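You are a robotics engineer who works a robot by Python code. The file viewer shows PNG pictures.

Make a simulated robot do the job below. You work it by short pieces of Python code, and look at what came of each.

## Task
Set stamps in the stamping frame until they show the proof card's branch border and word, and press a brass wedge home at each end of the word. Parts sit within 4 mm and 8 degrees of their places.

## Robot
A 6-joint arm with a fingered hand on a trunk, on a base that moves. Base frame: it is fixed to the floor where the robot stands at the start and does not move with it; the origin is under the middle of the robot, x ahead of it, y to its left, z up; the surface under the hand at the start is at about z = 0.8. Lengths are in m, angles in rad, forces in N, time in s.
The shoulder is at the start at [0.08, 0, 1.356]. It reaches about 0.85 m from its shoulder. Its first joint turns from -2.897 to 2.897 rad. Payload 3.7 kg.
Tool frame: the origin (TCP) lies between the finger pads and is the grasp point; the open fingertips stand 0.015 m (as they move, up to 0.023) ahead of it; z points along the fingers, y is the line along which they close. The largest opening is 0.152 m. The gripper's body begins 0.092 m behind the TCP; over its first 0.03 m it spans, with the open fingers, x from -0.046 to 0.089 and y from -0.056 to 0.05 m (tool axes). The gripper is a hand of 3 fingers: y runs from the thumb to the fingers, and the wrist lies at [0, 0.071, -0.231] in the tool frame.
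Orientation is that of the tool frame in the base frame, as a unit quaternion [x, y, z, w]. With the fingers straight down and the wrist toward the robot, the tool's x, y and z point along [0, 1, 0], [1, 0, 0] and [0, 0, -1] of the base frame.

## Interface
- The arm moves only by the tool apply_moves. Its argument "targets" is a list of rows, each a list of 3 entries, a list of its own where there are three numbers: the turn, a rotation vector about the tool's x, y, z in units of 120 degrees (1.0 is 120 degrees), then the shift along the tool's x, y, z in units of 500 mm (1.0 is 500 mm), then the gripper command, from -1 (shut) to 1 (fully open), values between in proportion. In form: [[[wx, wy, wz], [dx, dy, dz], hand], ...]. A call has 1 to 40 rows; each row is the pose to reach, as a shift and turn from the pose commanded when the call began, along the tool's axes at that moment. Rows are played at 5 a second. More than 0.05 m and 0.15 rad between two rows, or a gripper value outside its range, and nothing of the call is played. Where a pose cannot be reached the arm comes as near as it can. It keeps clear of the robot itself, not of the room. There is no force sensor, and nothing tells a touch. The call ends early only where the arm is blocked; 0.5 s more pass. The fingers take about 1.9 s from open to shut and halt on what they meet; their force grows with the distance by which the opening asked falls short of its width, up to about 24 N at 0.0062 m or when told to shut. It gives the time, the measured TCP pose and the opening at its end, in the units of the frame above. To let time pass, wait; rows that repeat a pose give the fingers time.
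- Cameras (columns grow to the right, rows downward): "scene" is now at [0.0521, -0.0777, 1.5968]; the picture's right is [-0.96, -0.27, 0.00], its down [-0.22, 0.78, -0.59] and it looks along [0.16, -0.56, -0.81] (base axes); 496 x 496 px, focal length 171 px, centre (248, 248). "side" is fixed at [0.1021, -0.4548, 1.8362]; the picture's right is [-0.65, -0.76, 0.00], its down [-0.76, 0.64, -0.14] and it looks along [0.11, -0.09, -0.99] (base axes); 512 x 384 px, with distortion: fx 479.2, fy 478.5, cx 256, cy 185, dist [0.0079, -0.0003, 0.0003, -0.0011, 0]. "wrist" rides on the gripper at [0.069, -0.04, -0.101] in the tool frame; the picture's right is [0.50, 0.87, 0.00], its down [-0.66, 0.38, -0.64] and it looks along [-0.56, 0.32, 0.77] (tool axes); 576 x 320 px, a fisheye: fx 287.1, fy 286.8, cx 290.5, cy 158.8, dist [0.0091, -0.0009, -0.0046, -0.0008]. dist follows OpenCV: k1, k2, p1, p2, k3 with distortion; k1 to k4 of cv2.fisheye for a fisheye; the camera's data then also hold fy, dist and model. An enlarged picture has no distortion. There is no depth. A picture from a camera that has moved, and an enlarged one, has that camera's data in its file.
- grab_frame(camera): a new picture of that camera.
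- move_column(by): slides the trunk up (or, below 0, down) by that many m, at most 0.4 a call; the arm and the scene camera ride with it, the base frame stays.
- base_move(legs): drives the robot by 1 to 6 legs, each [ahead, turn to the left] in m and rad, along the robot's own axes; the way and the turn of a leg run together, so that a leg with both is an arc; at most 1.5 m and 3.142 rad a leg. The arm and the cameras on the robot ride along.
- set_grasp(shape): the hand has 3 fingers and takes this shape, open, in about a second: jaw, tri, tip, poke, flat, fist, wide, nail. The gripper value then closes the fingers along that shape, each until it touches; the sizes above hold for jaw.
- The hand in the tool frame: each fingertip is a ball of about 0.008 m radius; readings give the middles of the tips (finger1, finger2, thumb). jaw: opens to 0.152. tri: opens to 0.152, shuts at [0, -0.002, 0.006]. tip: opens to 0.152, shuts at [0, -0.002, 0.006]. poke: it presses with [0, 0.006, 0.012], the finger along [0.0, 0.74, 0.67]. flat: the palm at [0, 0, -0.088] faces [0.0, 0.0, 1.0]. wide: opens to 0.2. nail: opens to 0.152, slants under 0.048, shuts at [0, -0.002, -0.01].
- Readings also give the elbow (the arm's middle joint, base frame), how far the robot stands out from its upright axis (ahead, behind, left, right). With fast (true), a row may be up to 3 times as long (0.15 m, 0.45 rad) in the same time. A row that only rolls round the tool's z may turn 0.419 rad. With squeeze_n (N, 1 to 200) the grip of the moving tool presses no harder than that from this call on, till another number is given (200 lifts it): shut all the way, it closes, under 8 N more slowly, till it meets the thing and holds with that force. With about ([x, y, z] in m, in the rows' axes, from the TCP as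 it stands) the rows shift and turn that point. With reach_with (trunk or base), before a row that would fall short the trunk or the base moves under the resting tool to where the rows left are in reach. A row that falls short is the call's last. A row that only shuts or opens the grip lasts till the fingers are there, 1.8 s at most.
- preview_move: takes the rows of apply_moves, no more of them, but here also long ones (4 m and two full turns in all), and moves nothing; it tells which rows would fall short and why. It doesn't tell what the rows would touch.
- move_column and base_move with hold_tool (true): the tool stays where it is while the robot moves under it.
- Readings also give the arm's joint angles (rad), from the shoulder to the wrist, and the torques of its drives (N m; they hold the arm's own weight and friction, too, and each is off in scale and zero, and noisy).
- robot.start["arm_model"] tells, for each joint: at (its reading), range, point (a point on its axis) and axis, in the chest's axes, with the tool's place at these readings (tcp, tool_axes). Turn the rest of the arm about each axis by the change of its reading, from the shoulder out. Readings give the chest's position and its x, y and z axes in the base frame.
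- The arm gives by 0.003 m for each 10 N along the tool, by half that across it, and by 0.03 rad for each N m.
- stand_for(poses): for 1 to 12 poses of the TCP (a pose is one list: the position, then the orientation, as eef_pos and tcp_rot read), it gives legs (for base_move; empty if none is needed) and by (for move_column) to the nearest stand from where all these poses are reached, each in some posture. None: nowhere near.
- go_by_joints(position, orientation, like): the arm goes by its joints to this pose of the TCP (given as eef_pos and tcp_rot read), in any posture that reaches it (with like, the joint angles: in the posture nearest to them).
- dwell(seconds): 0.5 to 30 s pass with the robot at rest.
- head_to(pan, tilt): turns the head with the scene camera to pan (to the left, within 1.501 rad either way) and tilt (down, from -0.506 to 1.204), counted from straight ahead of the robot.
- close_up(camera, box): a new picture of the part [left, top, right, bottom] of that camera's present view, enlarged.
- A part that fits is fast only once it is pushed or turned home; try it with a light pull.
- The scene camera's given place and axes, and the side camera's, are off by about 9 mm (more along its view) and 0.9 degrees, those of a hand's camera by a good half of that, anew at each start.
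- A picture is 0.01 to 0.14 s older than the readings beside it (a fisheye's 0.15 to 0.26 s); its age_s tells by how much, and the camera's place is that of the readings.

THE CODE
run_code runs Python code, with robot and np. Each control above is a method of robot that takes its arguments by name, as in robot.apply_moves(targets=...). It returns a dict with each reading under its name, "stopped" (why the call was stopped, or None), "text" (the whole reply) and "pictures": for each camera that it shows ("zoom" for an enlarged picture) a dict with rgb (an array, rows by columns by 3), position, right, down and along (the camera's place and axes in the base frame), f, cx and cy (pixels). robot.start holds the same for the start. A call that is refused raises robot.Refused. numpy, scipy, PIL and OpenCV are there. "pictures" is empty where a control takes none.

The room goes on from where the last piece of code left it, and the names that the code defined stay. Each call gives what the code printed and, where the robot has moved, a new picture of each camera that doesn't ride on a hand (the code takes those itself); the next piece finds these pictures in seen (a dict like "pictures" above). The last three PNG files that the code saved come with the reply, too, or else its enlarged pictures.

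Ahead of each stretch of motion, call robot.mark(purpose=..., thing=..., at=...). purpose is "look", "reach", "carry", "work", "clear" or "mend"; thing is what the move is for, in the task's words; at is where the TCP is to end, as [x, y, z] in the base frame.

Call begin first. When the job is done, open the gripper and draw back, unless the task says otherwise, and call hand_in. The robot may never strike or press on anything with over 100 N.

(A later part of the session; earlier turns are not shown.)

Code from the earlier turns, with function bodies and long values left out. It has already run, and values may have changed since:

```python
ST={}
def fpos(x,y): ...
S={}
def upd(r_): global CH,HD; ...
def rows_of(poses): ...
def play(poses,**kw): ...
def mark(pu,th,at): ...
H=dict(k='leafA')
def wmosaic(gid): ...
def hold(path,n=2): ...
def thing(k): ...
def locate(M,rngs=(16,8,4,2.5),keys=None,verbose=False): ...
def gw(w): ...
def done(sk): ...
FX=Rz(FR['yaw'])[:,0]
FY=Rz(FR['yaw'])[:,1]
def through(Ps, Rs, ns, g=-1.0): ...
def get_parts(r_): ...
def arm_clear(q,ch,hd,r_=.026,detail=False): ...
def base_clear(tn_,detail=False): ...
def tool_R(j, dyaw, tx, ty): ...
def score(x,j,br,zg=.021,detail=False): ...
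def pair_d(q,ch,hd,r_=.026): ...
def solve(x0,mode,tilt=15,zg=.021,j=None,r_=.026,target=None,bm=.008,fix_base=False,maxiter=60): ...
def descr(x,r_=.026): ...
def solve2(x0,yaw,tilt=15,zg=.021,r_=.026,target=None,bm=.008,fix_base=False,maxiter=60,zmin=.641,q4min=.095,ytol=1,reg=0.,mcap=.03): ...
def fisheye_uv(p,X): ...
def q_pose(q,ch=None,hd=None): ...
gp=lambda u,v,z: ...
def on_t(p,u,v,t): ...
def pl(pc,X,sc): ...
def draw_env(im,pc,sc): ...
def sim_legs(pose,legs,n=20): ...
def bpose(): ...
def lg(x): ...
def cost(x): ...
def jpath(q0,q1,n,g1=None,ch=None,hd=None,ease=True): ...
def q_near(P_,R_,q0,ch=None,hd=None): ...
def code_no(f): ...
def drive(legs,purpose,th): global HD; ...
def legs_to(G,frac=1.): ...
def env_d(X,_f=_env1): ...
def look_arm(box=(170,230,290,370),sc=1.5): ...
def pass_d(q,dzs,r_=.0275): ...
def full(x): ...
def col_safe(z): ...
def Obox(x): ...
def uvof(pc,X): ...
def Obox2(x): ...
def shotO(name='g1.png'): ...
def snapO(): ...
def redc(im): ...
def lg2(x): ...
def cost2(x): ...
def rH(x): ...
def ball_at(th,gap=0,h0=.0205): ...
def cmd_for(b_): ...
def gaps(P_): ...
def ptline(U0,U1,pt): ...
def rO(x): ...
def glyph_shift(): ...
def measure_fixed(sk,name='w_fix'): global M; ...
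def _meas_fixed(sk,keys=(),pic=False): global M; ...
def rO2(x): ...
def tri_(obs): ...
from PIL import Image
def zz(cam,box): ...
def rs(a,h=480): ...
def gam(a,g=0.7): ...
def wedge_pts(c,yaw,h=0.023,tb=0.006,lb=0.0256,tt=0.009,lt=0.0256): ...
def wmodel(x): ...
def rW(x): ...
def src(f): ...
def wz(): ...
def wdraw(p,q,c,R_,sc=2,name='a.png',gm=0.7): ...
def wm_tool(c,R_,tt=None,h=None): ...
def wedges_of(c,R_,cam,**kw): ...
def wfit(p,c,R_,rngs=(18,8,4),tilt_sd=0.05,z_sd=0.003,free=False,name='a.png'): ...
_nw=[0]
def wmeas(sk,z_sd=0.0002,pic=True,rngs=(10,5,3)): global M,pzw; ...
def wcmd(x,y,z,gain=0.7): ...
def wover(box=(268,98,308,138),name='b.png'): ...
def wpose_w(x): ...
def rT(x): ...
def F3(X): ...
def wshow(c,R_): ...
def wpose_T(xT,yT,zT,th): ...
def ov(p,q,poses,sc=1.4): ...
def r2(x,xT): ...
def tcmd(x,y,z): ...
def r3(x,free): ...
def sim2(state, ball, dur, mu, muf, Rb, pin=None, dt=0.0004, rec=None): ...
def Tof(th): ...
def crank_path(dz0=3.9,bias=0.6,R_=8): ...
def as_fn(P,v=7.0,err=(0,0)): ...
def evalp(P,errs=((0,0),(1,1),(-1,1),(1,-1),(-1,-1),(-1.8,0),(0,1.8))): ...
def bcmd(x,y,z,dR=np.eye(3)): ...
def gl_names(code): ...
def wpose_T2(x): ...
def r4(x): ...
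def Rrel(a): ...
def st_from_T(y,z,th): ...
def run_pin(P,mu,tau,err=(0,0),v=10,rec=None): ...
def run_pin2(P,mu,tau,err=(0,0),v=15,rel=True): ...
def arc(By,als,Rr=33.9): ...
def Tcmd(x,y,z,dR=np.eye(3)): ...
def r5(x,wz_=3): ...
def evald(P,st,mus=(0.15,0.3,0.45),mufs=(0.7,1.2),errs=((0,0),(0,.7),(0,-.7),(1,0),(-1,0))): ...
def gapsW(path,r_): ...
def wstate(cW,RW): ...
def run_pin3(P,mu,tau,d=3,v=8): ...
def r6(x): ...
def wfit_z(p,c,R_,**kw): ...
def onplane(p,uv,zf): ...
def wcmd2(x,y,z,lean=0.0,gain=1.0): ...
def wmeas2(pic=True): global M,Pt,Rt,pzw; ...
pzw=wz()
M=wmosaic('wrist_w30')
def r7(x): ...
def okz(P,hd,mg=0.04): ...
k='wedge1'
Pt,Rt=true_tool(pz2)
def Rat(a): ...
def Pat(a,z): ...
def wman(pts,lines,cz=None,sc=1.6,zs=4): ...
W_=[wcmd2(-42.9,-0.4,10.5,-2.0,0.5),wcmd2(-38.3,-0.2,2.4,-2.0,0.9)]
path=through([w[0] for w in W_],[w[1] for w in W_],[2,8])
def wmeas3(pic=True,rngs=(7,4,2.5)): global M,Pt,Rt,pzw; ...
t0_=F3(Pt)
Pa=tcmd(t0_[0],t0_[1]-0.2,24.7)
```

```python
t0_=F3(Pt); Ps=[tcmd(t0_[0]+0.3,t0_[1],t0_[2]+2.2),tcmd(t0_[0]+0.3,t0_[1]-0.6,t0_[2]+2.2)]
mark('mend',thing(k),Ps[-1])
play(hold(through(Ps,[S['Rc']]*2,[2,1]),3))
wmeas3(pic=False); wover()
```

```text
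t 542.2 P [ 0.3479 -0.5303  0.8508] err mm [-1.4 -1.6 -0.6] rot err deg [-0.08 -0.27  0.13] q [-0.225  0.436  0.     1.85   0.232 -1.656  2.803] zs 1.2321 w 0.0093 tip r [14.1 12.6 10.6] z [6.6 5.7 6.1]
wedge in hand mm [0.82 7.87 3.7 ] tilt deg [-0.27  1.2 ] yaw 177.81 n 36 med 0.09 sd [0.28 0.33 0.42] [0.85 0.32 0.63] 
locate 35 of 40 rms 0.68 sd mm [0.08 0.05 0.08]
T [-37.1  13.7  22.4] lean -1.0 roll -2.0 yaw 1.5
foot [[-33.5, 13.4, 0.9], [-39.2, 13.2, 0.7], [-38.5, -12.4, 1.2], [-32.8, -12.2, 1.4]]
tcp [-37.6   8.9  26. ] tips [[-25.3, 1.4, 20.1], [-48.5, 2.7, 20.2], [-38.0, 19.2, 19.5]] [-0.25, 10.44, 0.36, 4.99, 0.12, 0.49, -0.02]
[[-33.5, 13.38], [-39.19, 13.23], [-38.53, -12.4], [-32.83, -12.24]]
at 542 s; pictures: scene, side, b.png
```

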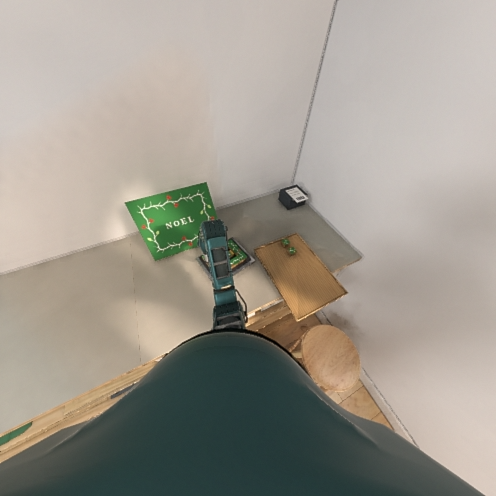

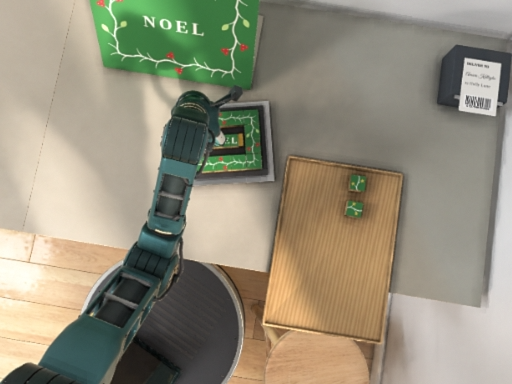

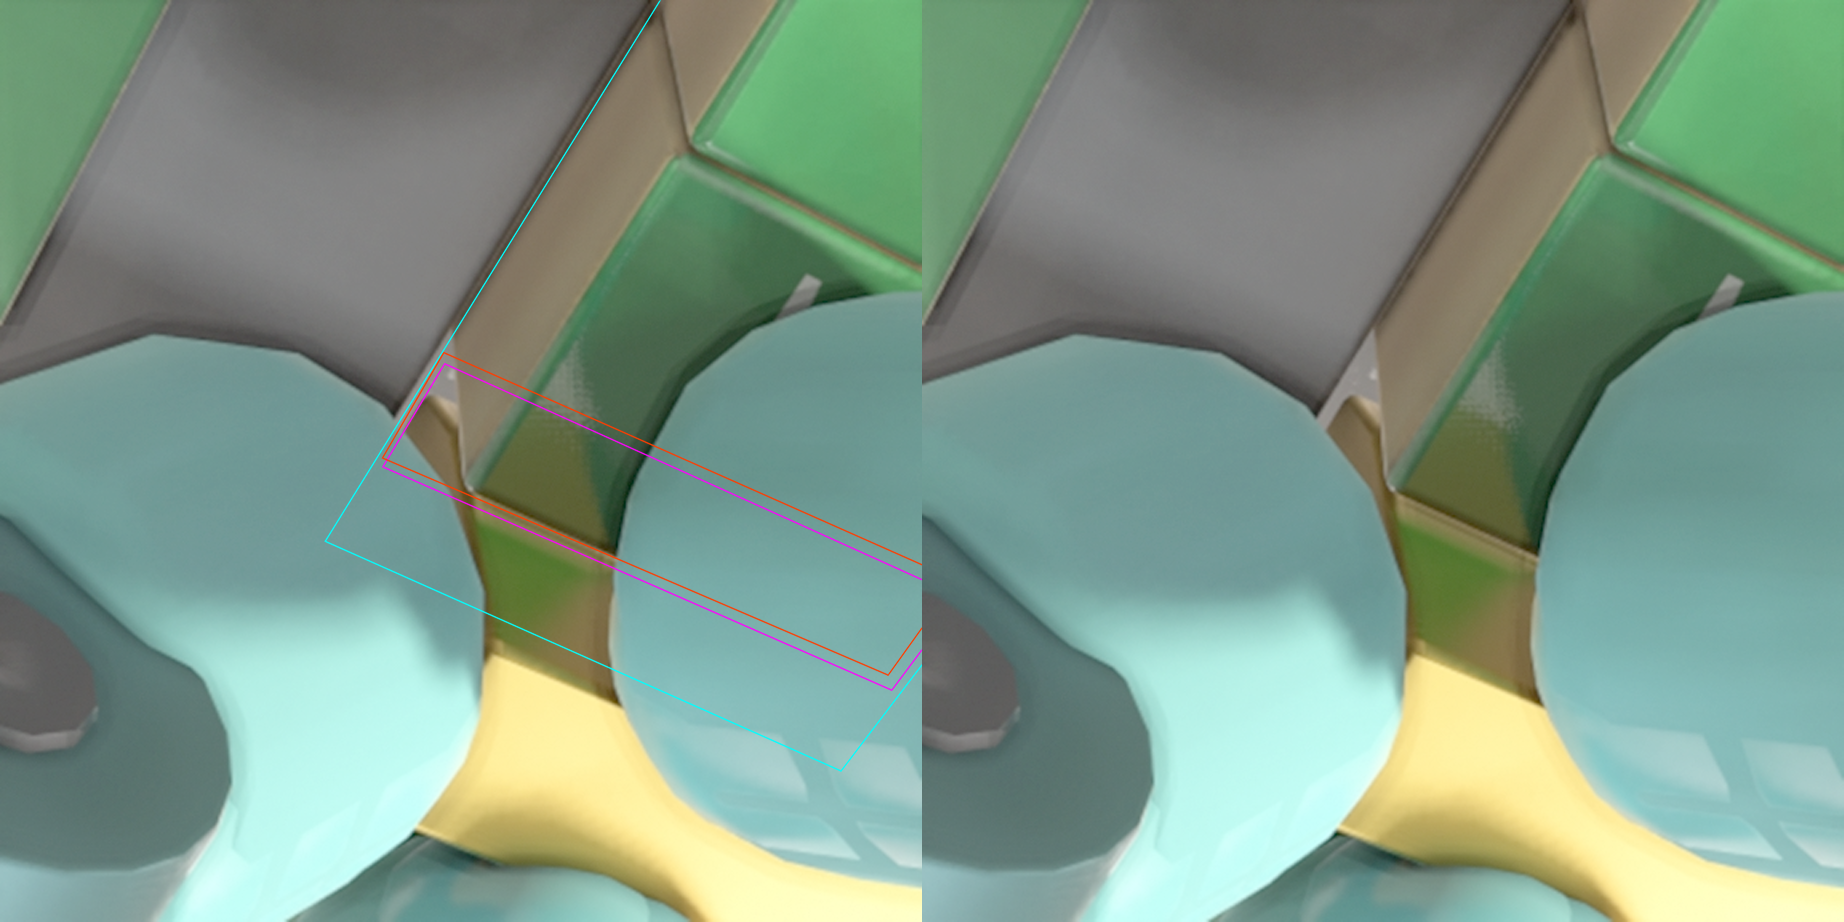

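```python
import inspect
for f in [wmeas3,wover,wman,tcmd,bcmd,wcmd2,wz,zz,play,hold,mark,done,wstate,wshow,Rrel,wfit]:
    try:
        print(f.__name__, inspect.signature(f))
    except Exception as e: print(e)
print(S.keys()); print({k_:v for k_,v in H.items()})
print(F3(Pt))
```

```text
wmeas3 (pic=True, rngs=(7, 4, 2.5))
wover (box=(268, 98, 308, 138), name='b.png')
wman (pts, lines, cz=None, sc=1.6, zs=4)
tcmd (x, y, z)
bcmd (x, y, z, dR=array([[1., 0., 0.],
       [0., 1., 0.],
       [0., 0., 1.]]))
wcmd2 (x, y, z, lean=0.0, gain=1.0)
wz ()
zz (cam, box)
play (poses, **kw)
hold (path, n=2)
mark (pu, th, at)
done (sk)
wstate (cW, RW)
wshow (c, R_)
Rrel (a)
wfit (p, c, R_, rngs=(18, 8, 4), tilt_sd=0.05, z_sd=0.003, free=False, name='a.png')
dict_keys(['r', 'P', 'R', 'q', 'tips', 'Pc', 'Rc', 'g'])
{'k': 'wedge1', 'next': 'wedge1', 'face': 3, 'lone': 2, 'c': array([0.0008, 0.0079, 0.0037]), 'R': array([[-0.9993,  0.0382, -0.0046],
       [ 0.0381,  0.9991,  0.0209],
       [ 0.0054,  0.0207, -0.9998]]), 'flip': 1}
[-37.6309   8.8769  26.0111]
at 542 s; pictures: none, as the robot has not moved
```

```python
src(wover); src(wmeas3)
p=wz()
print(type(p))
```

```text
## wover (box=(268, 98, 308, 138), name='b.png')

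zz 'wrist' list box () () ->p toolcam p () ->q 1.6 ->sc 
cv2 resize|self gam p 'rgb' [] 0.55 () None sc sc cv2 INTER_CUBIC ('fx', 'fy', 'interpolation') call_kw ->o 
o q sc build_tupl <code object Ln at 0x55958d1cfea0, file  make_funct closure ->Ln 
<code object <lambda> at 0x7f3f572b1130, make_funct ->T 
FR 'slot_w' [] 2 / FR 'slot_h' [] 2 / ->sh, sw 
((-1, -1), (1, -1), (1, 1), (-1, 1)) get_iter sx sy swap build_list swap get_iter to L2 unpack_seq ->sx, sy T fpos sx, sw * sy, sh * () 0 0 FR 'zw' [] build_list + () list_appen to L1 end_for ; ->C ->sx ->sy 
range 4 () get_iter to L4 ->i, Ln C, i [] C, i 1 + 4 % [] (0, 255, 255) () ; to L3 end_for ; 
wm_tool H 'c' [] H 'R' [] () unpack_seq ->t, kn ->b 
b Rt T @ Pt + ->bw, bw copy|self () ->g_ FR 'zw' [] g_ None None build_slic 2 build_tupl []= 
range 4 () get_iter to L6 ->i, Ln b, i [] b, i 1 + 4 % [] (255, 0, 255) () ; Ln T g_, i [] () T g_, i 1 + 4 % [] () (255, 60, 0) () ; to L5 end_for ; 
Image fromarray|self np hstack|self o cv2 resize|self gam p 'rgb' [] 0.55 () None sc sc cv2 INTER_CUBIC ('fx', 'fy', 'interpolation') call_kw build_list () () save|self name () ; 
print bw get_iter x swap build_list swap get_iter to L8 ->x np round|self np array|self fxy x () () None 2 binary_sli 1000 * 2 () tolist|self () list_appen to L7 end_for ; swap ->x () ; None swap ; 
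swap ->sy ->sx reraise swap ; 
swap ->x reraise 
## wmeas3 (pic=True, rngs=(7, 4, 2.5))

_nw 0 copy copy [] 1 += swap swap []= 
wz () ->pzw wfit pzw H 'c' [] H 'R' [] rngs 0.0002 0.02 pic to_bool to L1 'a.png' to L2 None ('rngs', 'z_sd', 'tilt_sd', 'name') call_kw unpack_seq ->c, R_ H update|self c, R_ ('c', 'R') call_kw ; 
wmosaic 'wrist_x%d' _nw 0 [] % () ->M locate M () unpack_seq ->Pt ->Rt 
wstate Pt Rt c @ + Rt R_ @ () ; print 'foot' np round|self wm_tool c, R_ () 2 [] get_iter v swap build_list swap get_iter to L4 ->v F3 Pt Rt v @ + () list_appen to L3 end_for ; swap ->v 1 () tolist|self () () ; 
print 'tcp' np round|self F3 Pt () 1 () 'tips' np round|self S 'tips' [] get_iter v swap build_list swap get_iter to L6 ->v F3 Pt Rt v @ + () list_appen to L5 end_for ; swap ->v 1 () tolist|self () S 'r' [] 'joint torques' [] () ; None swap ; 
swap ->v reraise swap ; 
swap ->v reraise 
<class 'dict'>
at 542 s; pictures: 2587_zoom.png
```

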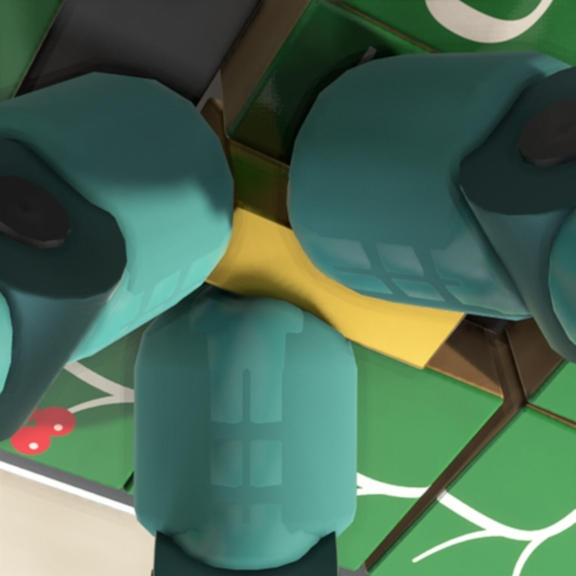

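```python
H['c']=np.array([0.0,0.0088,0.0045])
wover()
src(wman); src(tcmd); src(wstate)
print(S['Pc'],S['P'])
```

```text
[[-34.31, 12.43], [-40.0, 12.28], [-39.34, -13.35], [-33.64, -13.19]]
## wman (pts, lines, cz=None, sc=1.6, zs=4)

toolcam pzw () ->q H 'c' [] copy|self () H 'R' [] copy|self () swap ->c0 ->R0 cz copy to_bool to L1 ; c0 2 [] ->cz 
R0 c0 build_tupl <code object pose at 0x7f3f577839f0, fil make_funct closure ->pose 
cz lines pose pts q sc zs build_tupl <code object f at 0x559589903ca0, file " make_funct closure ->f 
least_squares f np zeros|self 6 () () ->s pose s x () unpack_seq ->c, R_ H update|self c, R_ ('c', 'R') call_kw ; print 'c' np round|self c 1000 * 2 () 'res' np round|self s fun 1 () () ; 
wstate Pt Rt c @ + Rt R_ @ () ; print 'foot' np round|self wm_tool c, R_ () 2 [] get_iter v swap build_list swap get_iter to L3 ->v F3 Pt Rt v @ + () list_appen to L2 end_for ; swap ->v 1 () tolist|self () () ; None swap ; swap ->v reraise 
## tcmd (x, y, z)

F3 Pt () ->t S 'Pc' [] FX x, t 0 [] - * 1000 / + FY y, t 1 [] - * 1000 / + 0 0 z, t 2 [] - 1000 / build_list + ret 
## wstate (cW, RW)

Rz FR 'yaw' [] np pi + () T RW @ ->Rf F3 cW, RW None None build_slic 1 build_tupl [] WL * 2 / - () ->T_ 
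np degrees|self np arctan2|self Rf (2, 1) [] neg Rf (2, 2) [] () () ->th print 'T' np round|self T_ 1 () 'lean' round th 1 () 'roll' round np degrees|self np arcsin|self Rf (2, 0) [] () () 1 () 'yaw' round np degrees|self np arctan2|self Rf (1, 0) [] Rf (0, 0) [] () () 1 () () ; None 
[ 0.3493 -0.5287  0.8514] [ 0.3479 -0.5303  0.8508]
at 542 s; pictures: b.png
```

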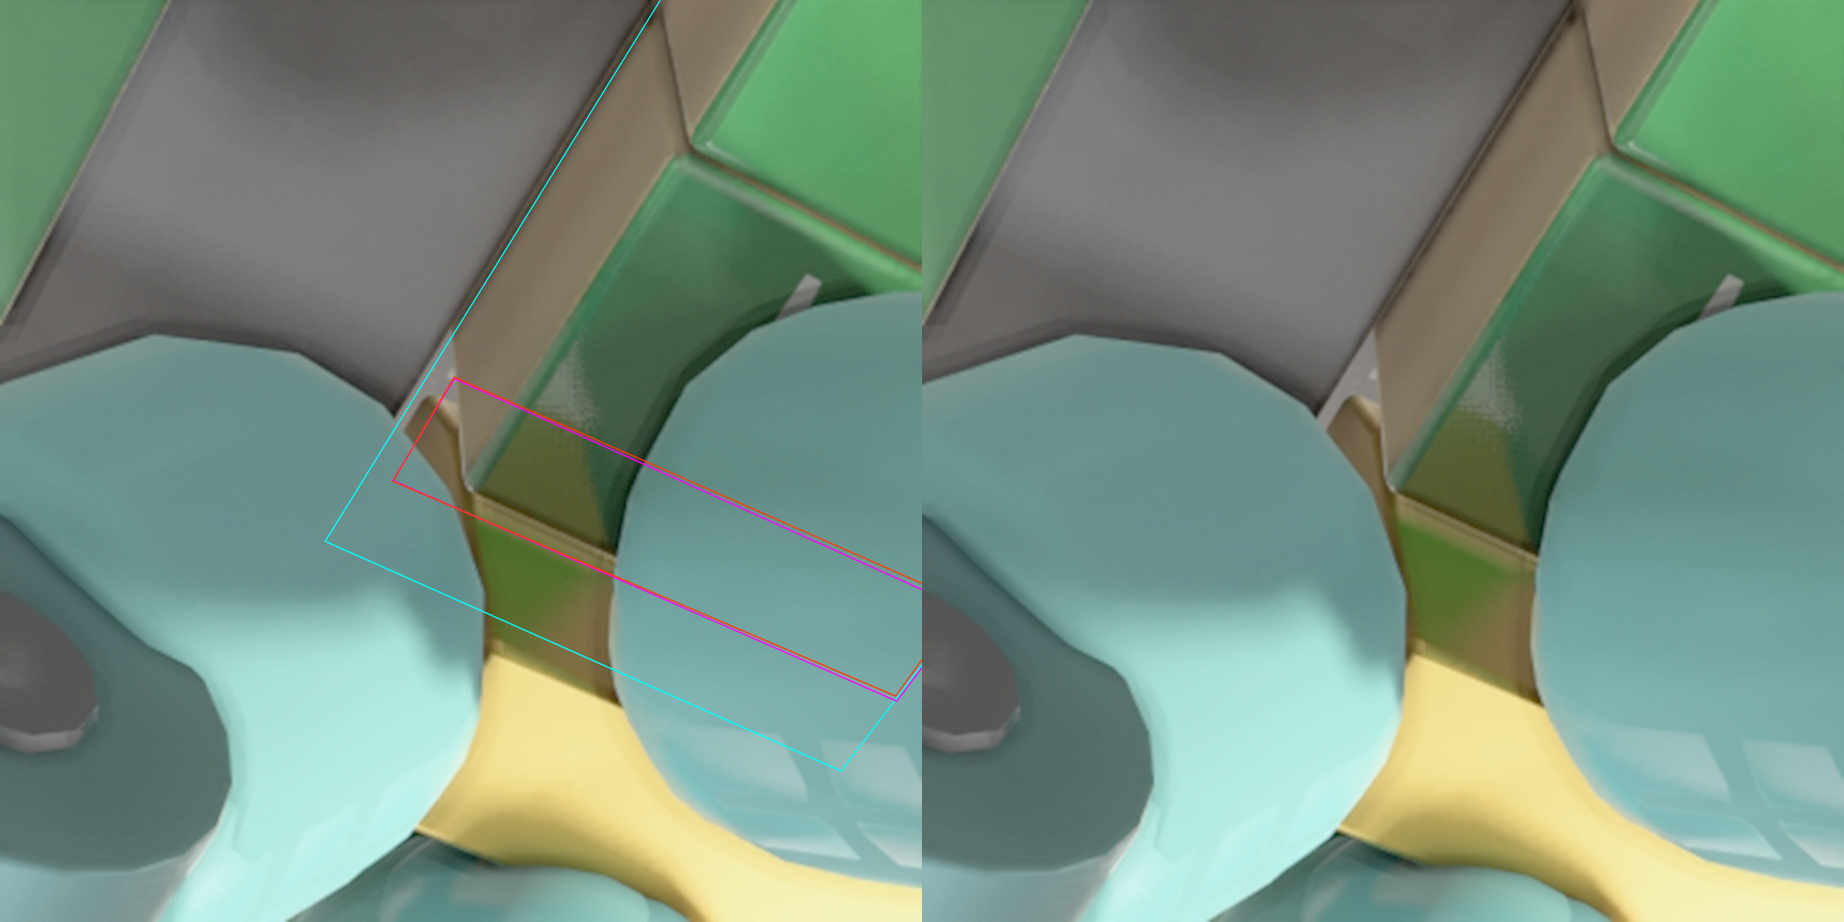

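```python
P=S['Pc']+np.array([0,0,-0.0018])
mark('carry','left brass wedge',P)
play([(S['Pc']+np.array([0,0,-0.0009]),S['Rc'],-1.0),(P,S['Rc'],-1.0),(P,S['Rc'],-1.0),(P,S['Rc'],-1.0)])
_nw[0]+=1
M=wmosaic('wrist_x%d'%_nw[0]); Pt,Rt=locate(M)
print(F3(Pt),S['Pc'],S['P'])
wover()
pzw=wz(); Image.fromarray(gam(pzw['rgb'],0.7)).resize((1152,1152),Image.BICUBIC).save('a.png')
```

```text
t 543.3 P [ 0.3478 -0.5315  0.8486] err mm [-1.5 -2.8 -1. ] rot err deg [-0.08 -0.27  0.13] q [-0.225  0.435  0.     1.848  0.232 -1.653  2.803] zs 1.2321 w 0.0093 tip r [14.1 12.6 10.6] z [6.6 5.7 6.1]
locate 36 of 38 rms 0.8 sd mm [0.08 0.05 0.07]
[-37.6308   8.9833  24.9309] [ 0.3493 -0.5287  0.8496] [ 0.3478 -0.5315  0.8486]
[[-34.33, 12.53], [-40.02, 12.39], [-39.38, -13.24], [-33.68, -13.09]]
at 543 s; pictures: scene, side, b.png, a.png
```

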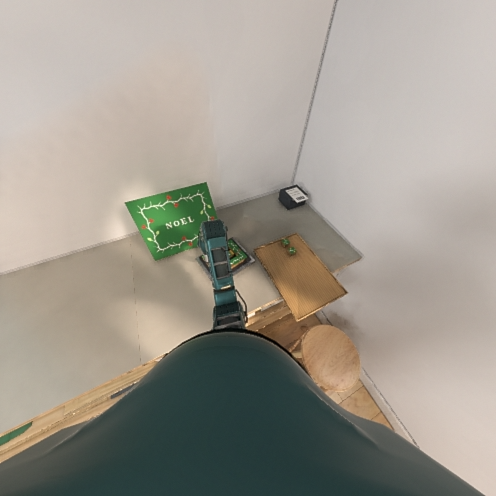

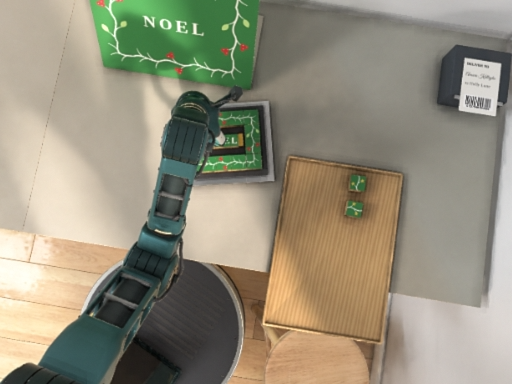

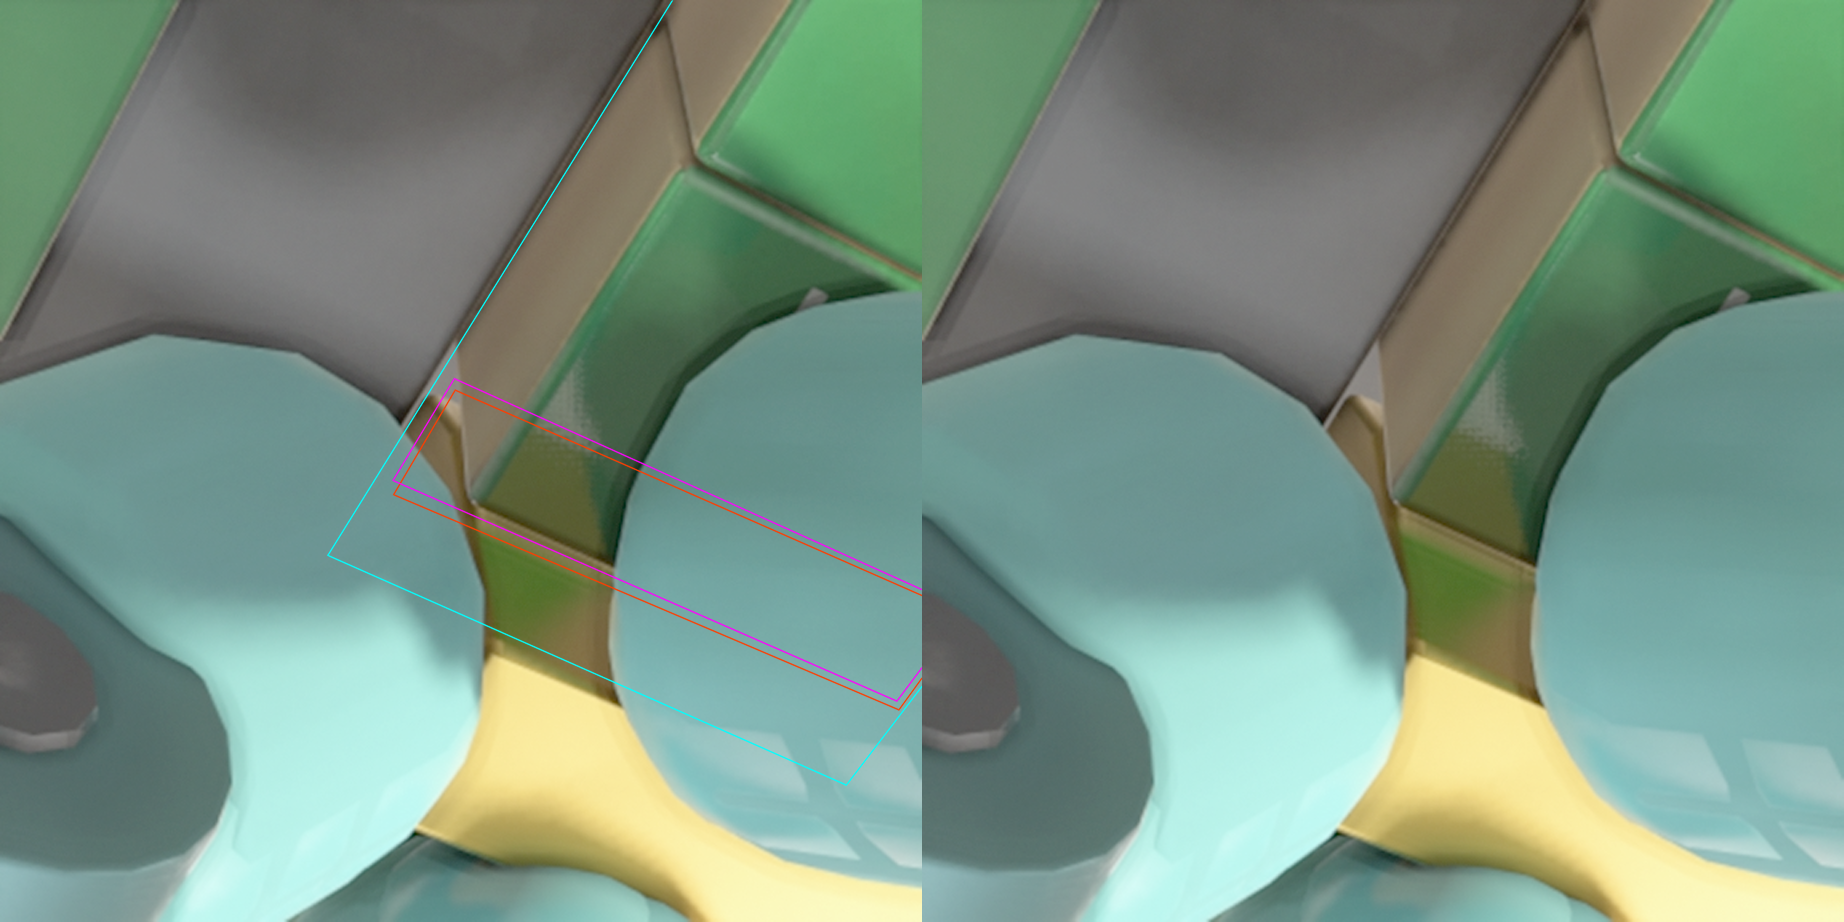

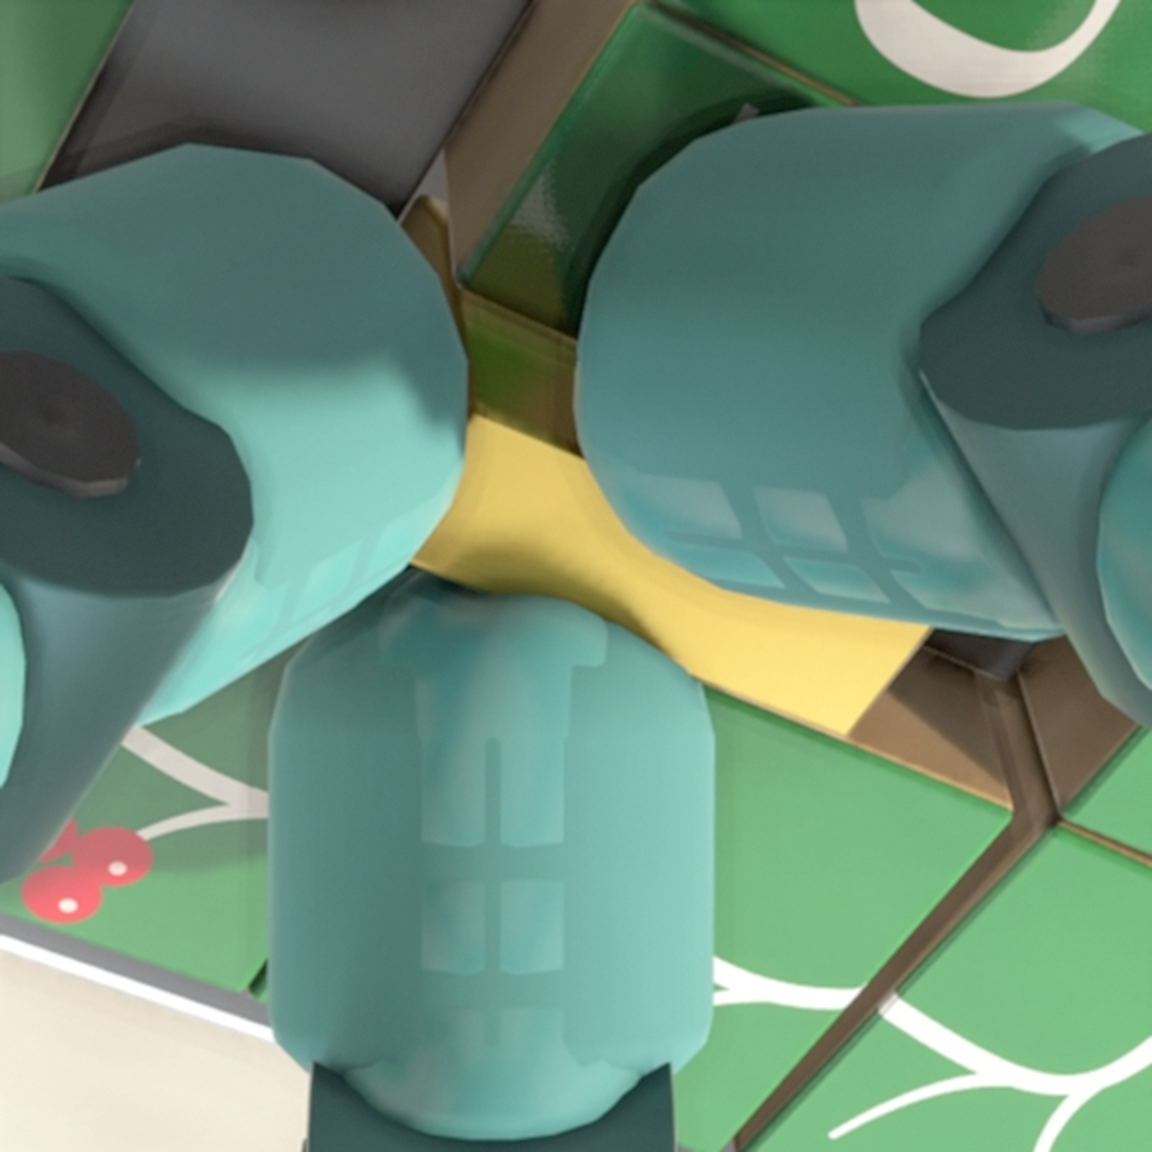

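```python
pprev=pzw
P0_=S['Pc'].copy(); P=P0_+FY*0.0012+np.array([0,0,-0.0004])
mark('carry','left brass wedge',P)
play([((P0_+P)/2,S['Rc'],-1.0),(P,S['Rc'],-1.0),(P,S['Rc'],-1.0),(P,S['Rc'],-1.0)])
_nw[0]+=1
M=wmosaic('wrist_x%d'%_nw[0]); Pt,Rt=locate(M)
print(F3(Pt),S['Pc'],S['P'])
wover()
pzw=wz(); Image.fromarray(gam(pzw['rgb'],0.7)).resize((1152,1152),Image.BICUBIC).save('a.png')
```

```text
t 544.6 P [ 0.3489 -0.5309  0.8485] err mm [-1.3 -1.5 -0.7] rot err deg [-0.08 -0.27  0.13] q [-0.225  0.436  0.     1.841  0.232 -1.649  2.803] zs 1.2321 w 0.0113 tip r [14.1 12.  11.3] z [6.6 4.7 4.5]
locate 35 of 38 rms 0.71 sd mm [0.08 0.06 0.08]
[-37.7865  10.0221  24.5722] [ 0.3502 -0.5294  0.8492] [ 0.3489 -0.5309  0.8485]
[[-34.48, 13.58], [-40.17, 13.43], [-39.52, -12.2], [-33.82, -12.05]]
at 545 s; pictures: scene, side, b.png, a.png
```

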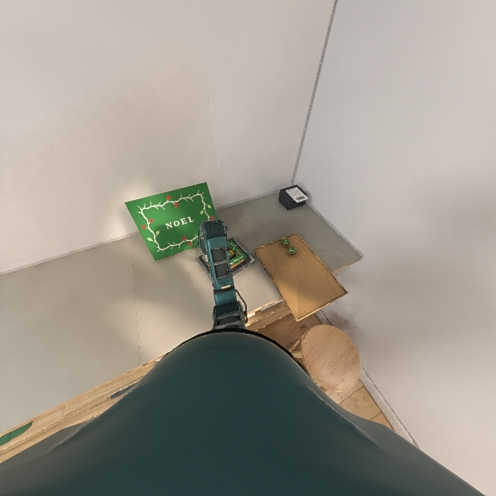

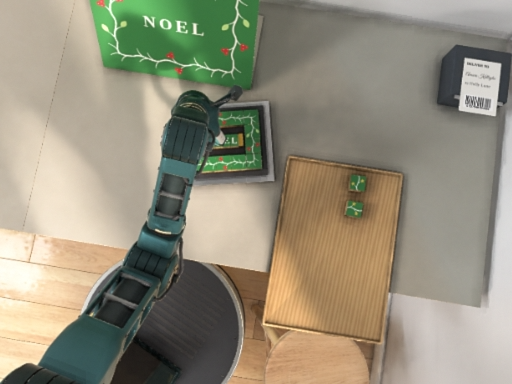

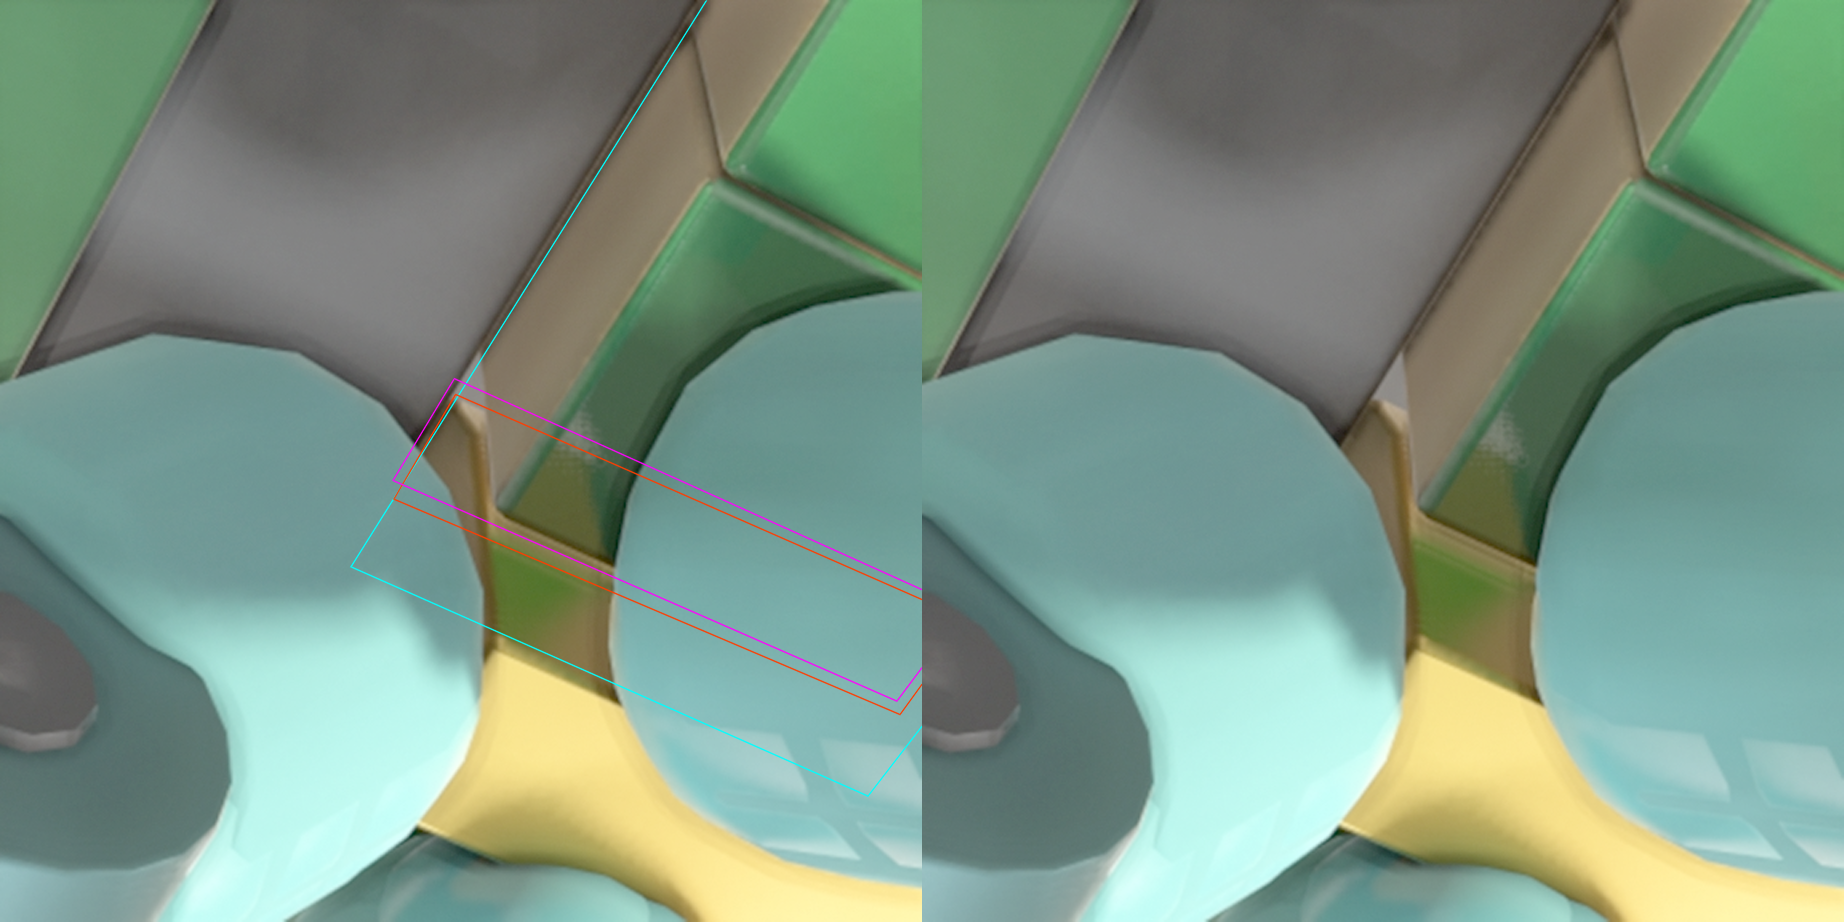

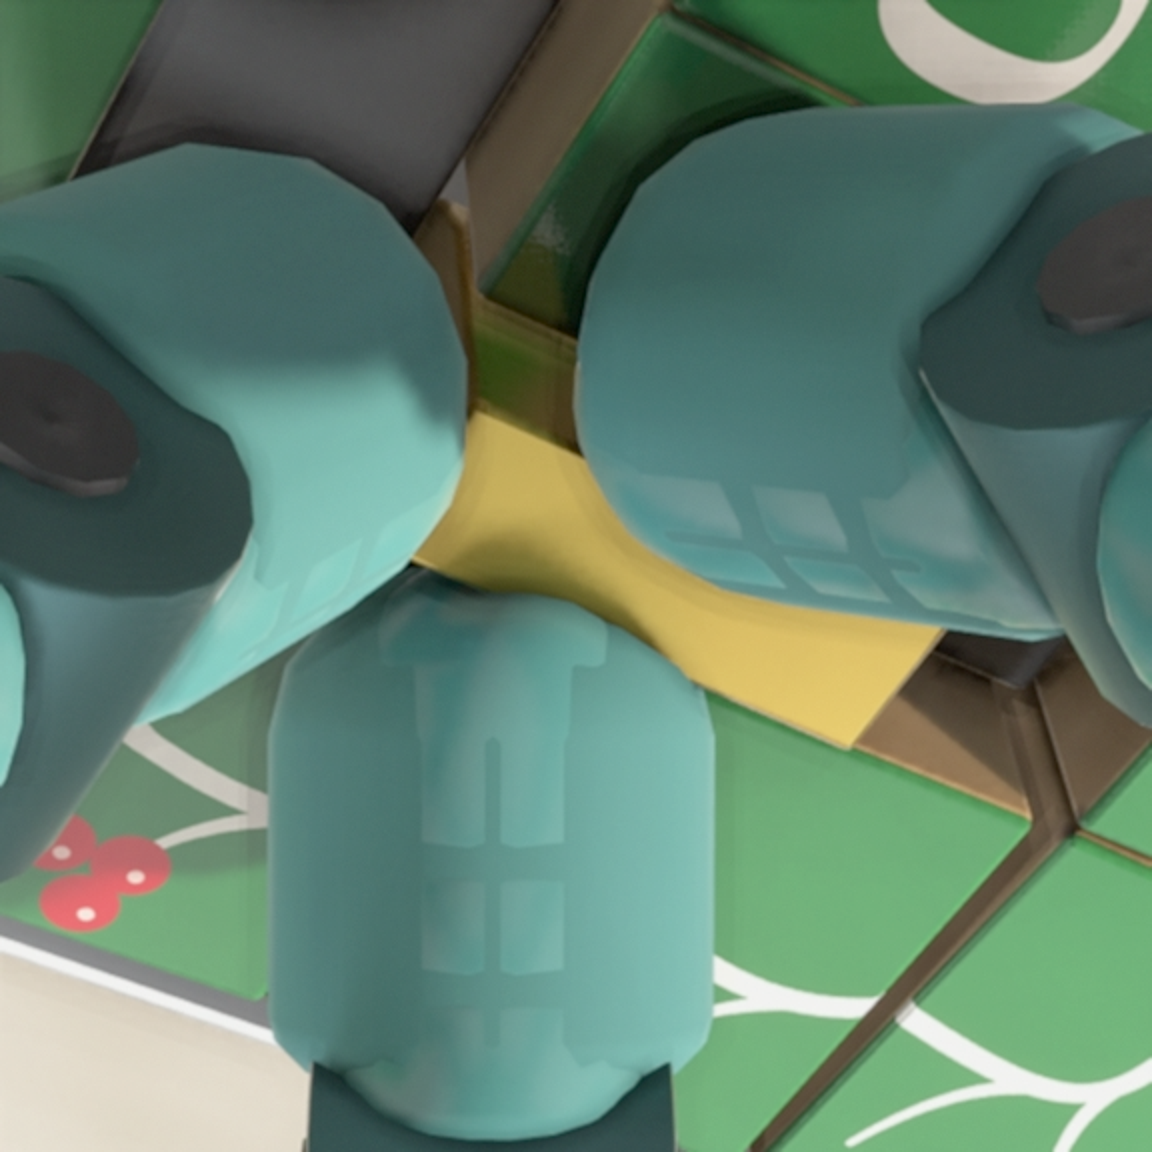

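```python
mark('clear','left brass wedge',S['Pc'])
play([(S['Pc'],S['Rc'],gw(0.0168))]*3)
_nw[0]+=1
M=wmosaic('wrist_x%d'%_nw[0]); Pt,Rt=locate(M)
print(F3(Pt),S['Pc'],S['P'])
pzw=wz(); Image.fromarray(gam(pzw['rgb'],0.7)).resize((1152,1152),Image.BICUBIC).save('a.png')
p=zz('wrist',[230,60,400,190]); Image.fromarray(gam(p['rgb'],0.7)).save('b.png')
```

```text
t 545.9 P [ 0.3489 -0.531   0.8481] err mm [-1.3 -1.6 -1.1] rot err deg [-0.08 -0.27  0.13] q [-0.227  0.435  0.     1.841  0.232 -1.648  2.803] zs 1.2321 w 0.0165 tip r [16.2 14.2 14.1] z [6.2 5.8 5.3]
locate 37 of 39 rms 0.76 sd mm [0.08 0.05 0.07]
[-37.7113   9.9999  24.0729] [ 0.3502 -0.5294  0.8492] [ 0.3489 -0.531   0.8481]
at 546 s; pictures: scene, side, a.png, b.png
```

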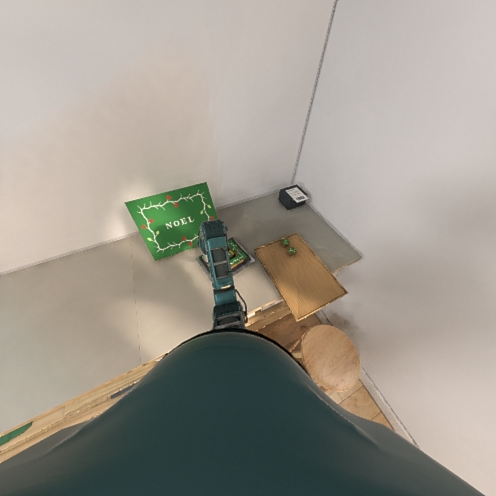

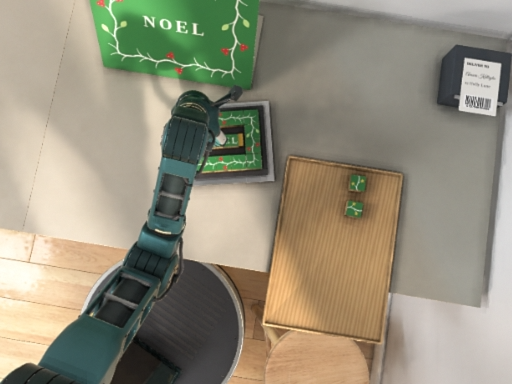

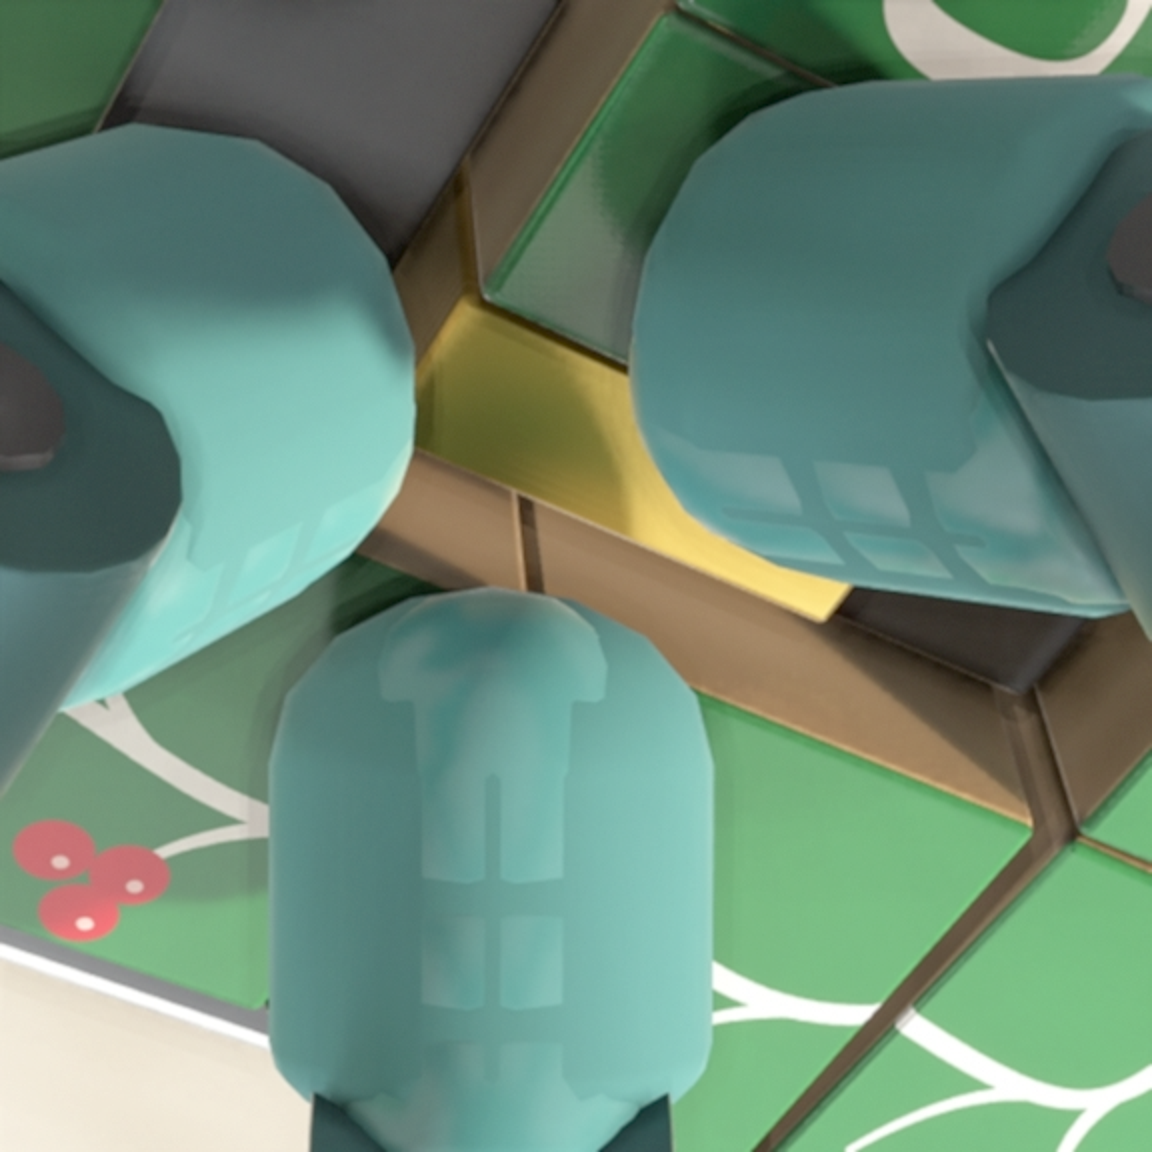

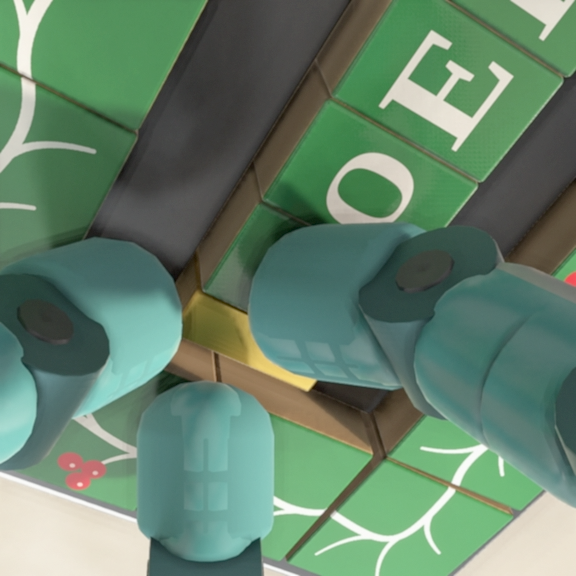

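```python
done('wL')
print(np.round(np.array([Rt.T@FX,Rt.T@FY]),3))
tip_t=np.array([0,0.006,0.012])
off=F3(Pt+Rt@tip_t)-F3(Pt); print(off)
P=tcmd(-40.3-off[0],0.3-off[1],52)
mark('reach','left brass wedge',P)
g=S['g']; P0_=S['Pc'].copy()
path=[(P0_+np.array([0,0,0.006]),S['Rc'],g),(P0_+np.array([0,0,0.015])+(P-P0_)*np.array([.3,.3,0]),S['Rc'],g),(P-np.array([0,0,0.004]),S['Rc'],g),(P,S['Rc'],g)]
play(path,squeeze_n=200)
r=robot.set_grasp(shape='poke')
print(r['text'])
src(play)
```

```text
[[ 0.999 -0.014  0.031]
 [-0.013 -0.999 -0.038]]
[  0.2927  -6.4564 -11.7571]
t 547.2 P [ 0.348  -0.5268  0.8764] err mm [-1.4 -1.6 -0.7] rot err deg [-0.19 -0.32  0.14] q [-0.229  0.473  0.     1.906  0.234 -1.745  2.827] zs 1.2321 w 0.0178 tip r [16.2 17.4 17. ] z [6.2 6.1 6.3]
clock: 548.8
eef_pos: [0.3478, -0.5268, 0.876]
tcp_rot: [-0.444, 0.896, 0.009, -0.022]
grip_width: 0.0003
shape: poke
fingertips: [[0.0152, 0.0093, -0.0306], [-0.016, 0.0094, -0.0299], [-0.0002, 0.004, 0.005]]
joint angles: [-0.229, 0.473, 0.0, 1.904, 0.234, -1.745, 2.827]
joint torques: [-0.44, 10.82, 0.41, 4.6, 0.1, 0.5, -0.02]
elbow: [0.2029, -0.3044, 0.9465]
trunk travel left (down, up): [-0.593, 0.247]
robot x, y, heading: [0.0932, -0.0603, -1.297]
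stands out: [0.621, 0.268, 0.304, 0.304]
chest position: [0.0931, -0.0607, 1.2321]
chest axes: [[0.2686, -0.9632, 0.0], [0.9632, 0.2686, 0.0], [0.0, 0.0, 1.0]]
head pan, tilt: [-0.002, 0.949]
## play (poses, **kw)

robot apply_moves () 'targets' rows_of poses () build_map kw dict_merge call_funct ->r_ upd r_ () ; 
np array|self poses -1 [] 0 [] float () poses -1 [] 1 [] poses -1 [] 2 [] swap S 'Pc' []= S 'Rc' []= S 'g' []= show () ; r_ ret
at 549 s; pictures: scene, side
```

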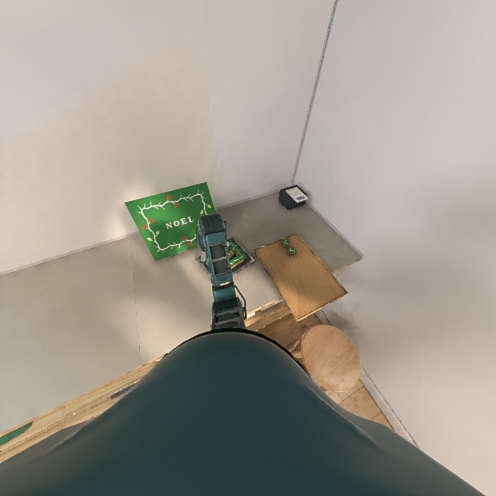

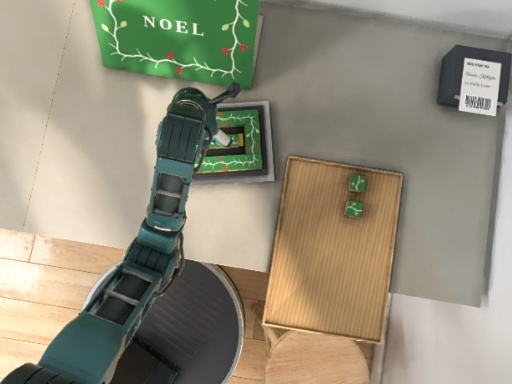

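```python
upd(r)
_nw[0]+=1
M=wmosaic('wrist_x%d'%_nw[0]); Pt,Rt=locate(M)
print(F3(Pt),S['Pc'],S['P'],S['tips'])
pw=robot.grab_frame(camera='wrist')['pictures']['wrist']
Image.fromarray(gam(pw['rgb'],0.7)).resize((1728,960),Image.BICUBIC).save('a.png')
p=zz('wrist',[240,30,390,170]); pA=p; Image.fromarray(gam(p['rgb'],0.7)).resize((1152,1152),Image.BICUBIC).save('b.png')
src(upd); src(rows_of)
```

```text
locate 38 of 41 rms 0.71 sd mm [0.14 0.09 0.1 ]
[-40.3749   6.5538  52.3244] [ 0.3494 -0.5252  0.8771] [ 0.3478 -0.5268  0.876 ] [[ 0.0152  0.0093 -0.0306]
 [-0.016   0.0094 -0.0299]
 [-0.0002  0.004   0.005 ]]
## upd (r_)

r_ S 'r' []= np array|self r_ 'eef_pos' [] () S 'P' []= Rot from_quat|self r_ 'tcp_rot' [] () as_matrix|self () S 'R' []= np array|self r_ 'joint angles' [] () S 'q' []= np array|self r_ 'fingertips' [] () S 'tips' []= 
np array|self r_ 'chest position' [] () ->CH np arctan2|self r_ 'chest axes' [] 0 [] 1 [] r_ 'chest axes' [] 0 [] 0 [] () ->HD 
r_ 'stopped' [] to_bool to L1 print 'STOPPED' r_ 'stopped' [] () ; None None 
## rows_of (poses)

poses get_iter P R g_ swap build_list swap get_iter to L2 unpack_seq ->P, R ->g_ Rot from_matrix|self S 'Rc' [] T R @ () as_rotvec|self () np radians|self 120 () / tolist|self () S 'Rc' [] T np asarray|self P () S 'Pc' [] - @ 0.5 / tolist|self () float g_ () build_list list_appen to L1 end_for ; swap ->g_ ->R ->P ret swap ; swap ->g_ ->R ->P reraise
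at 549 s; pictures: a.png, b.png
```

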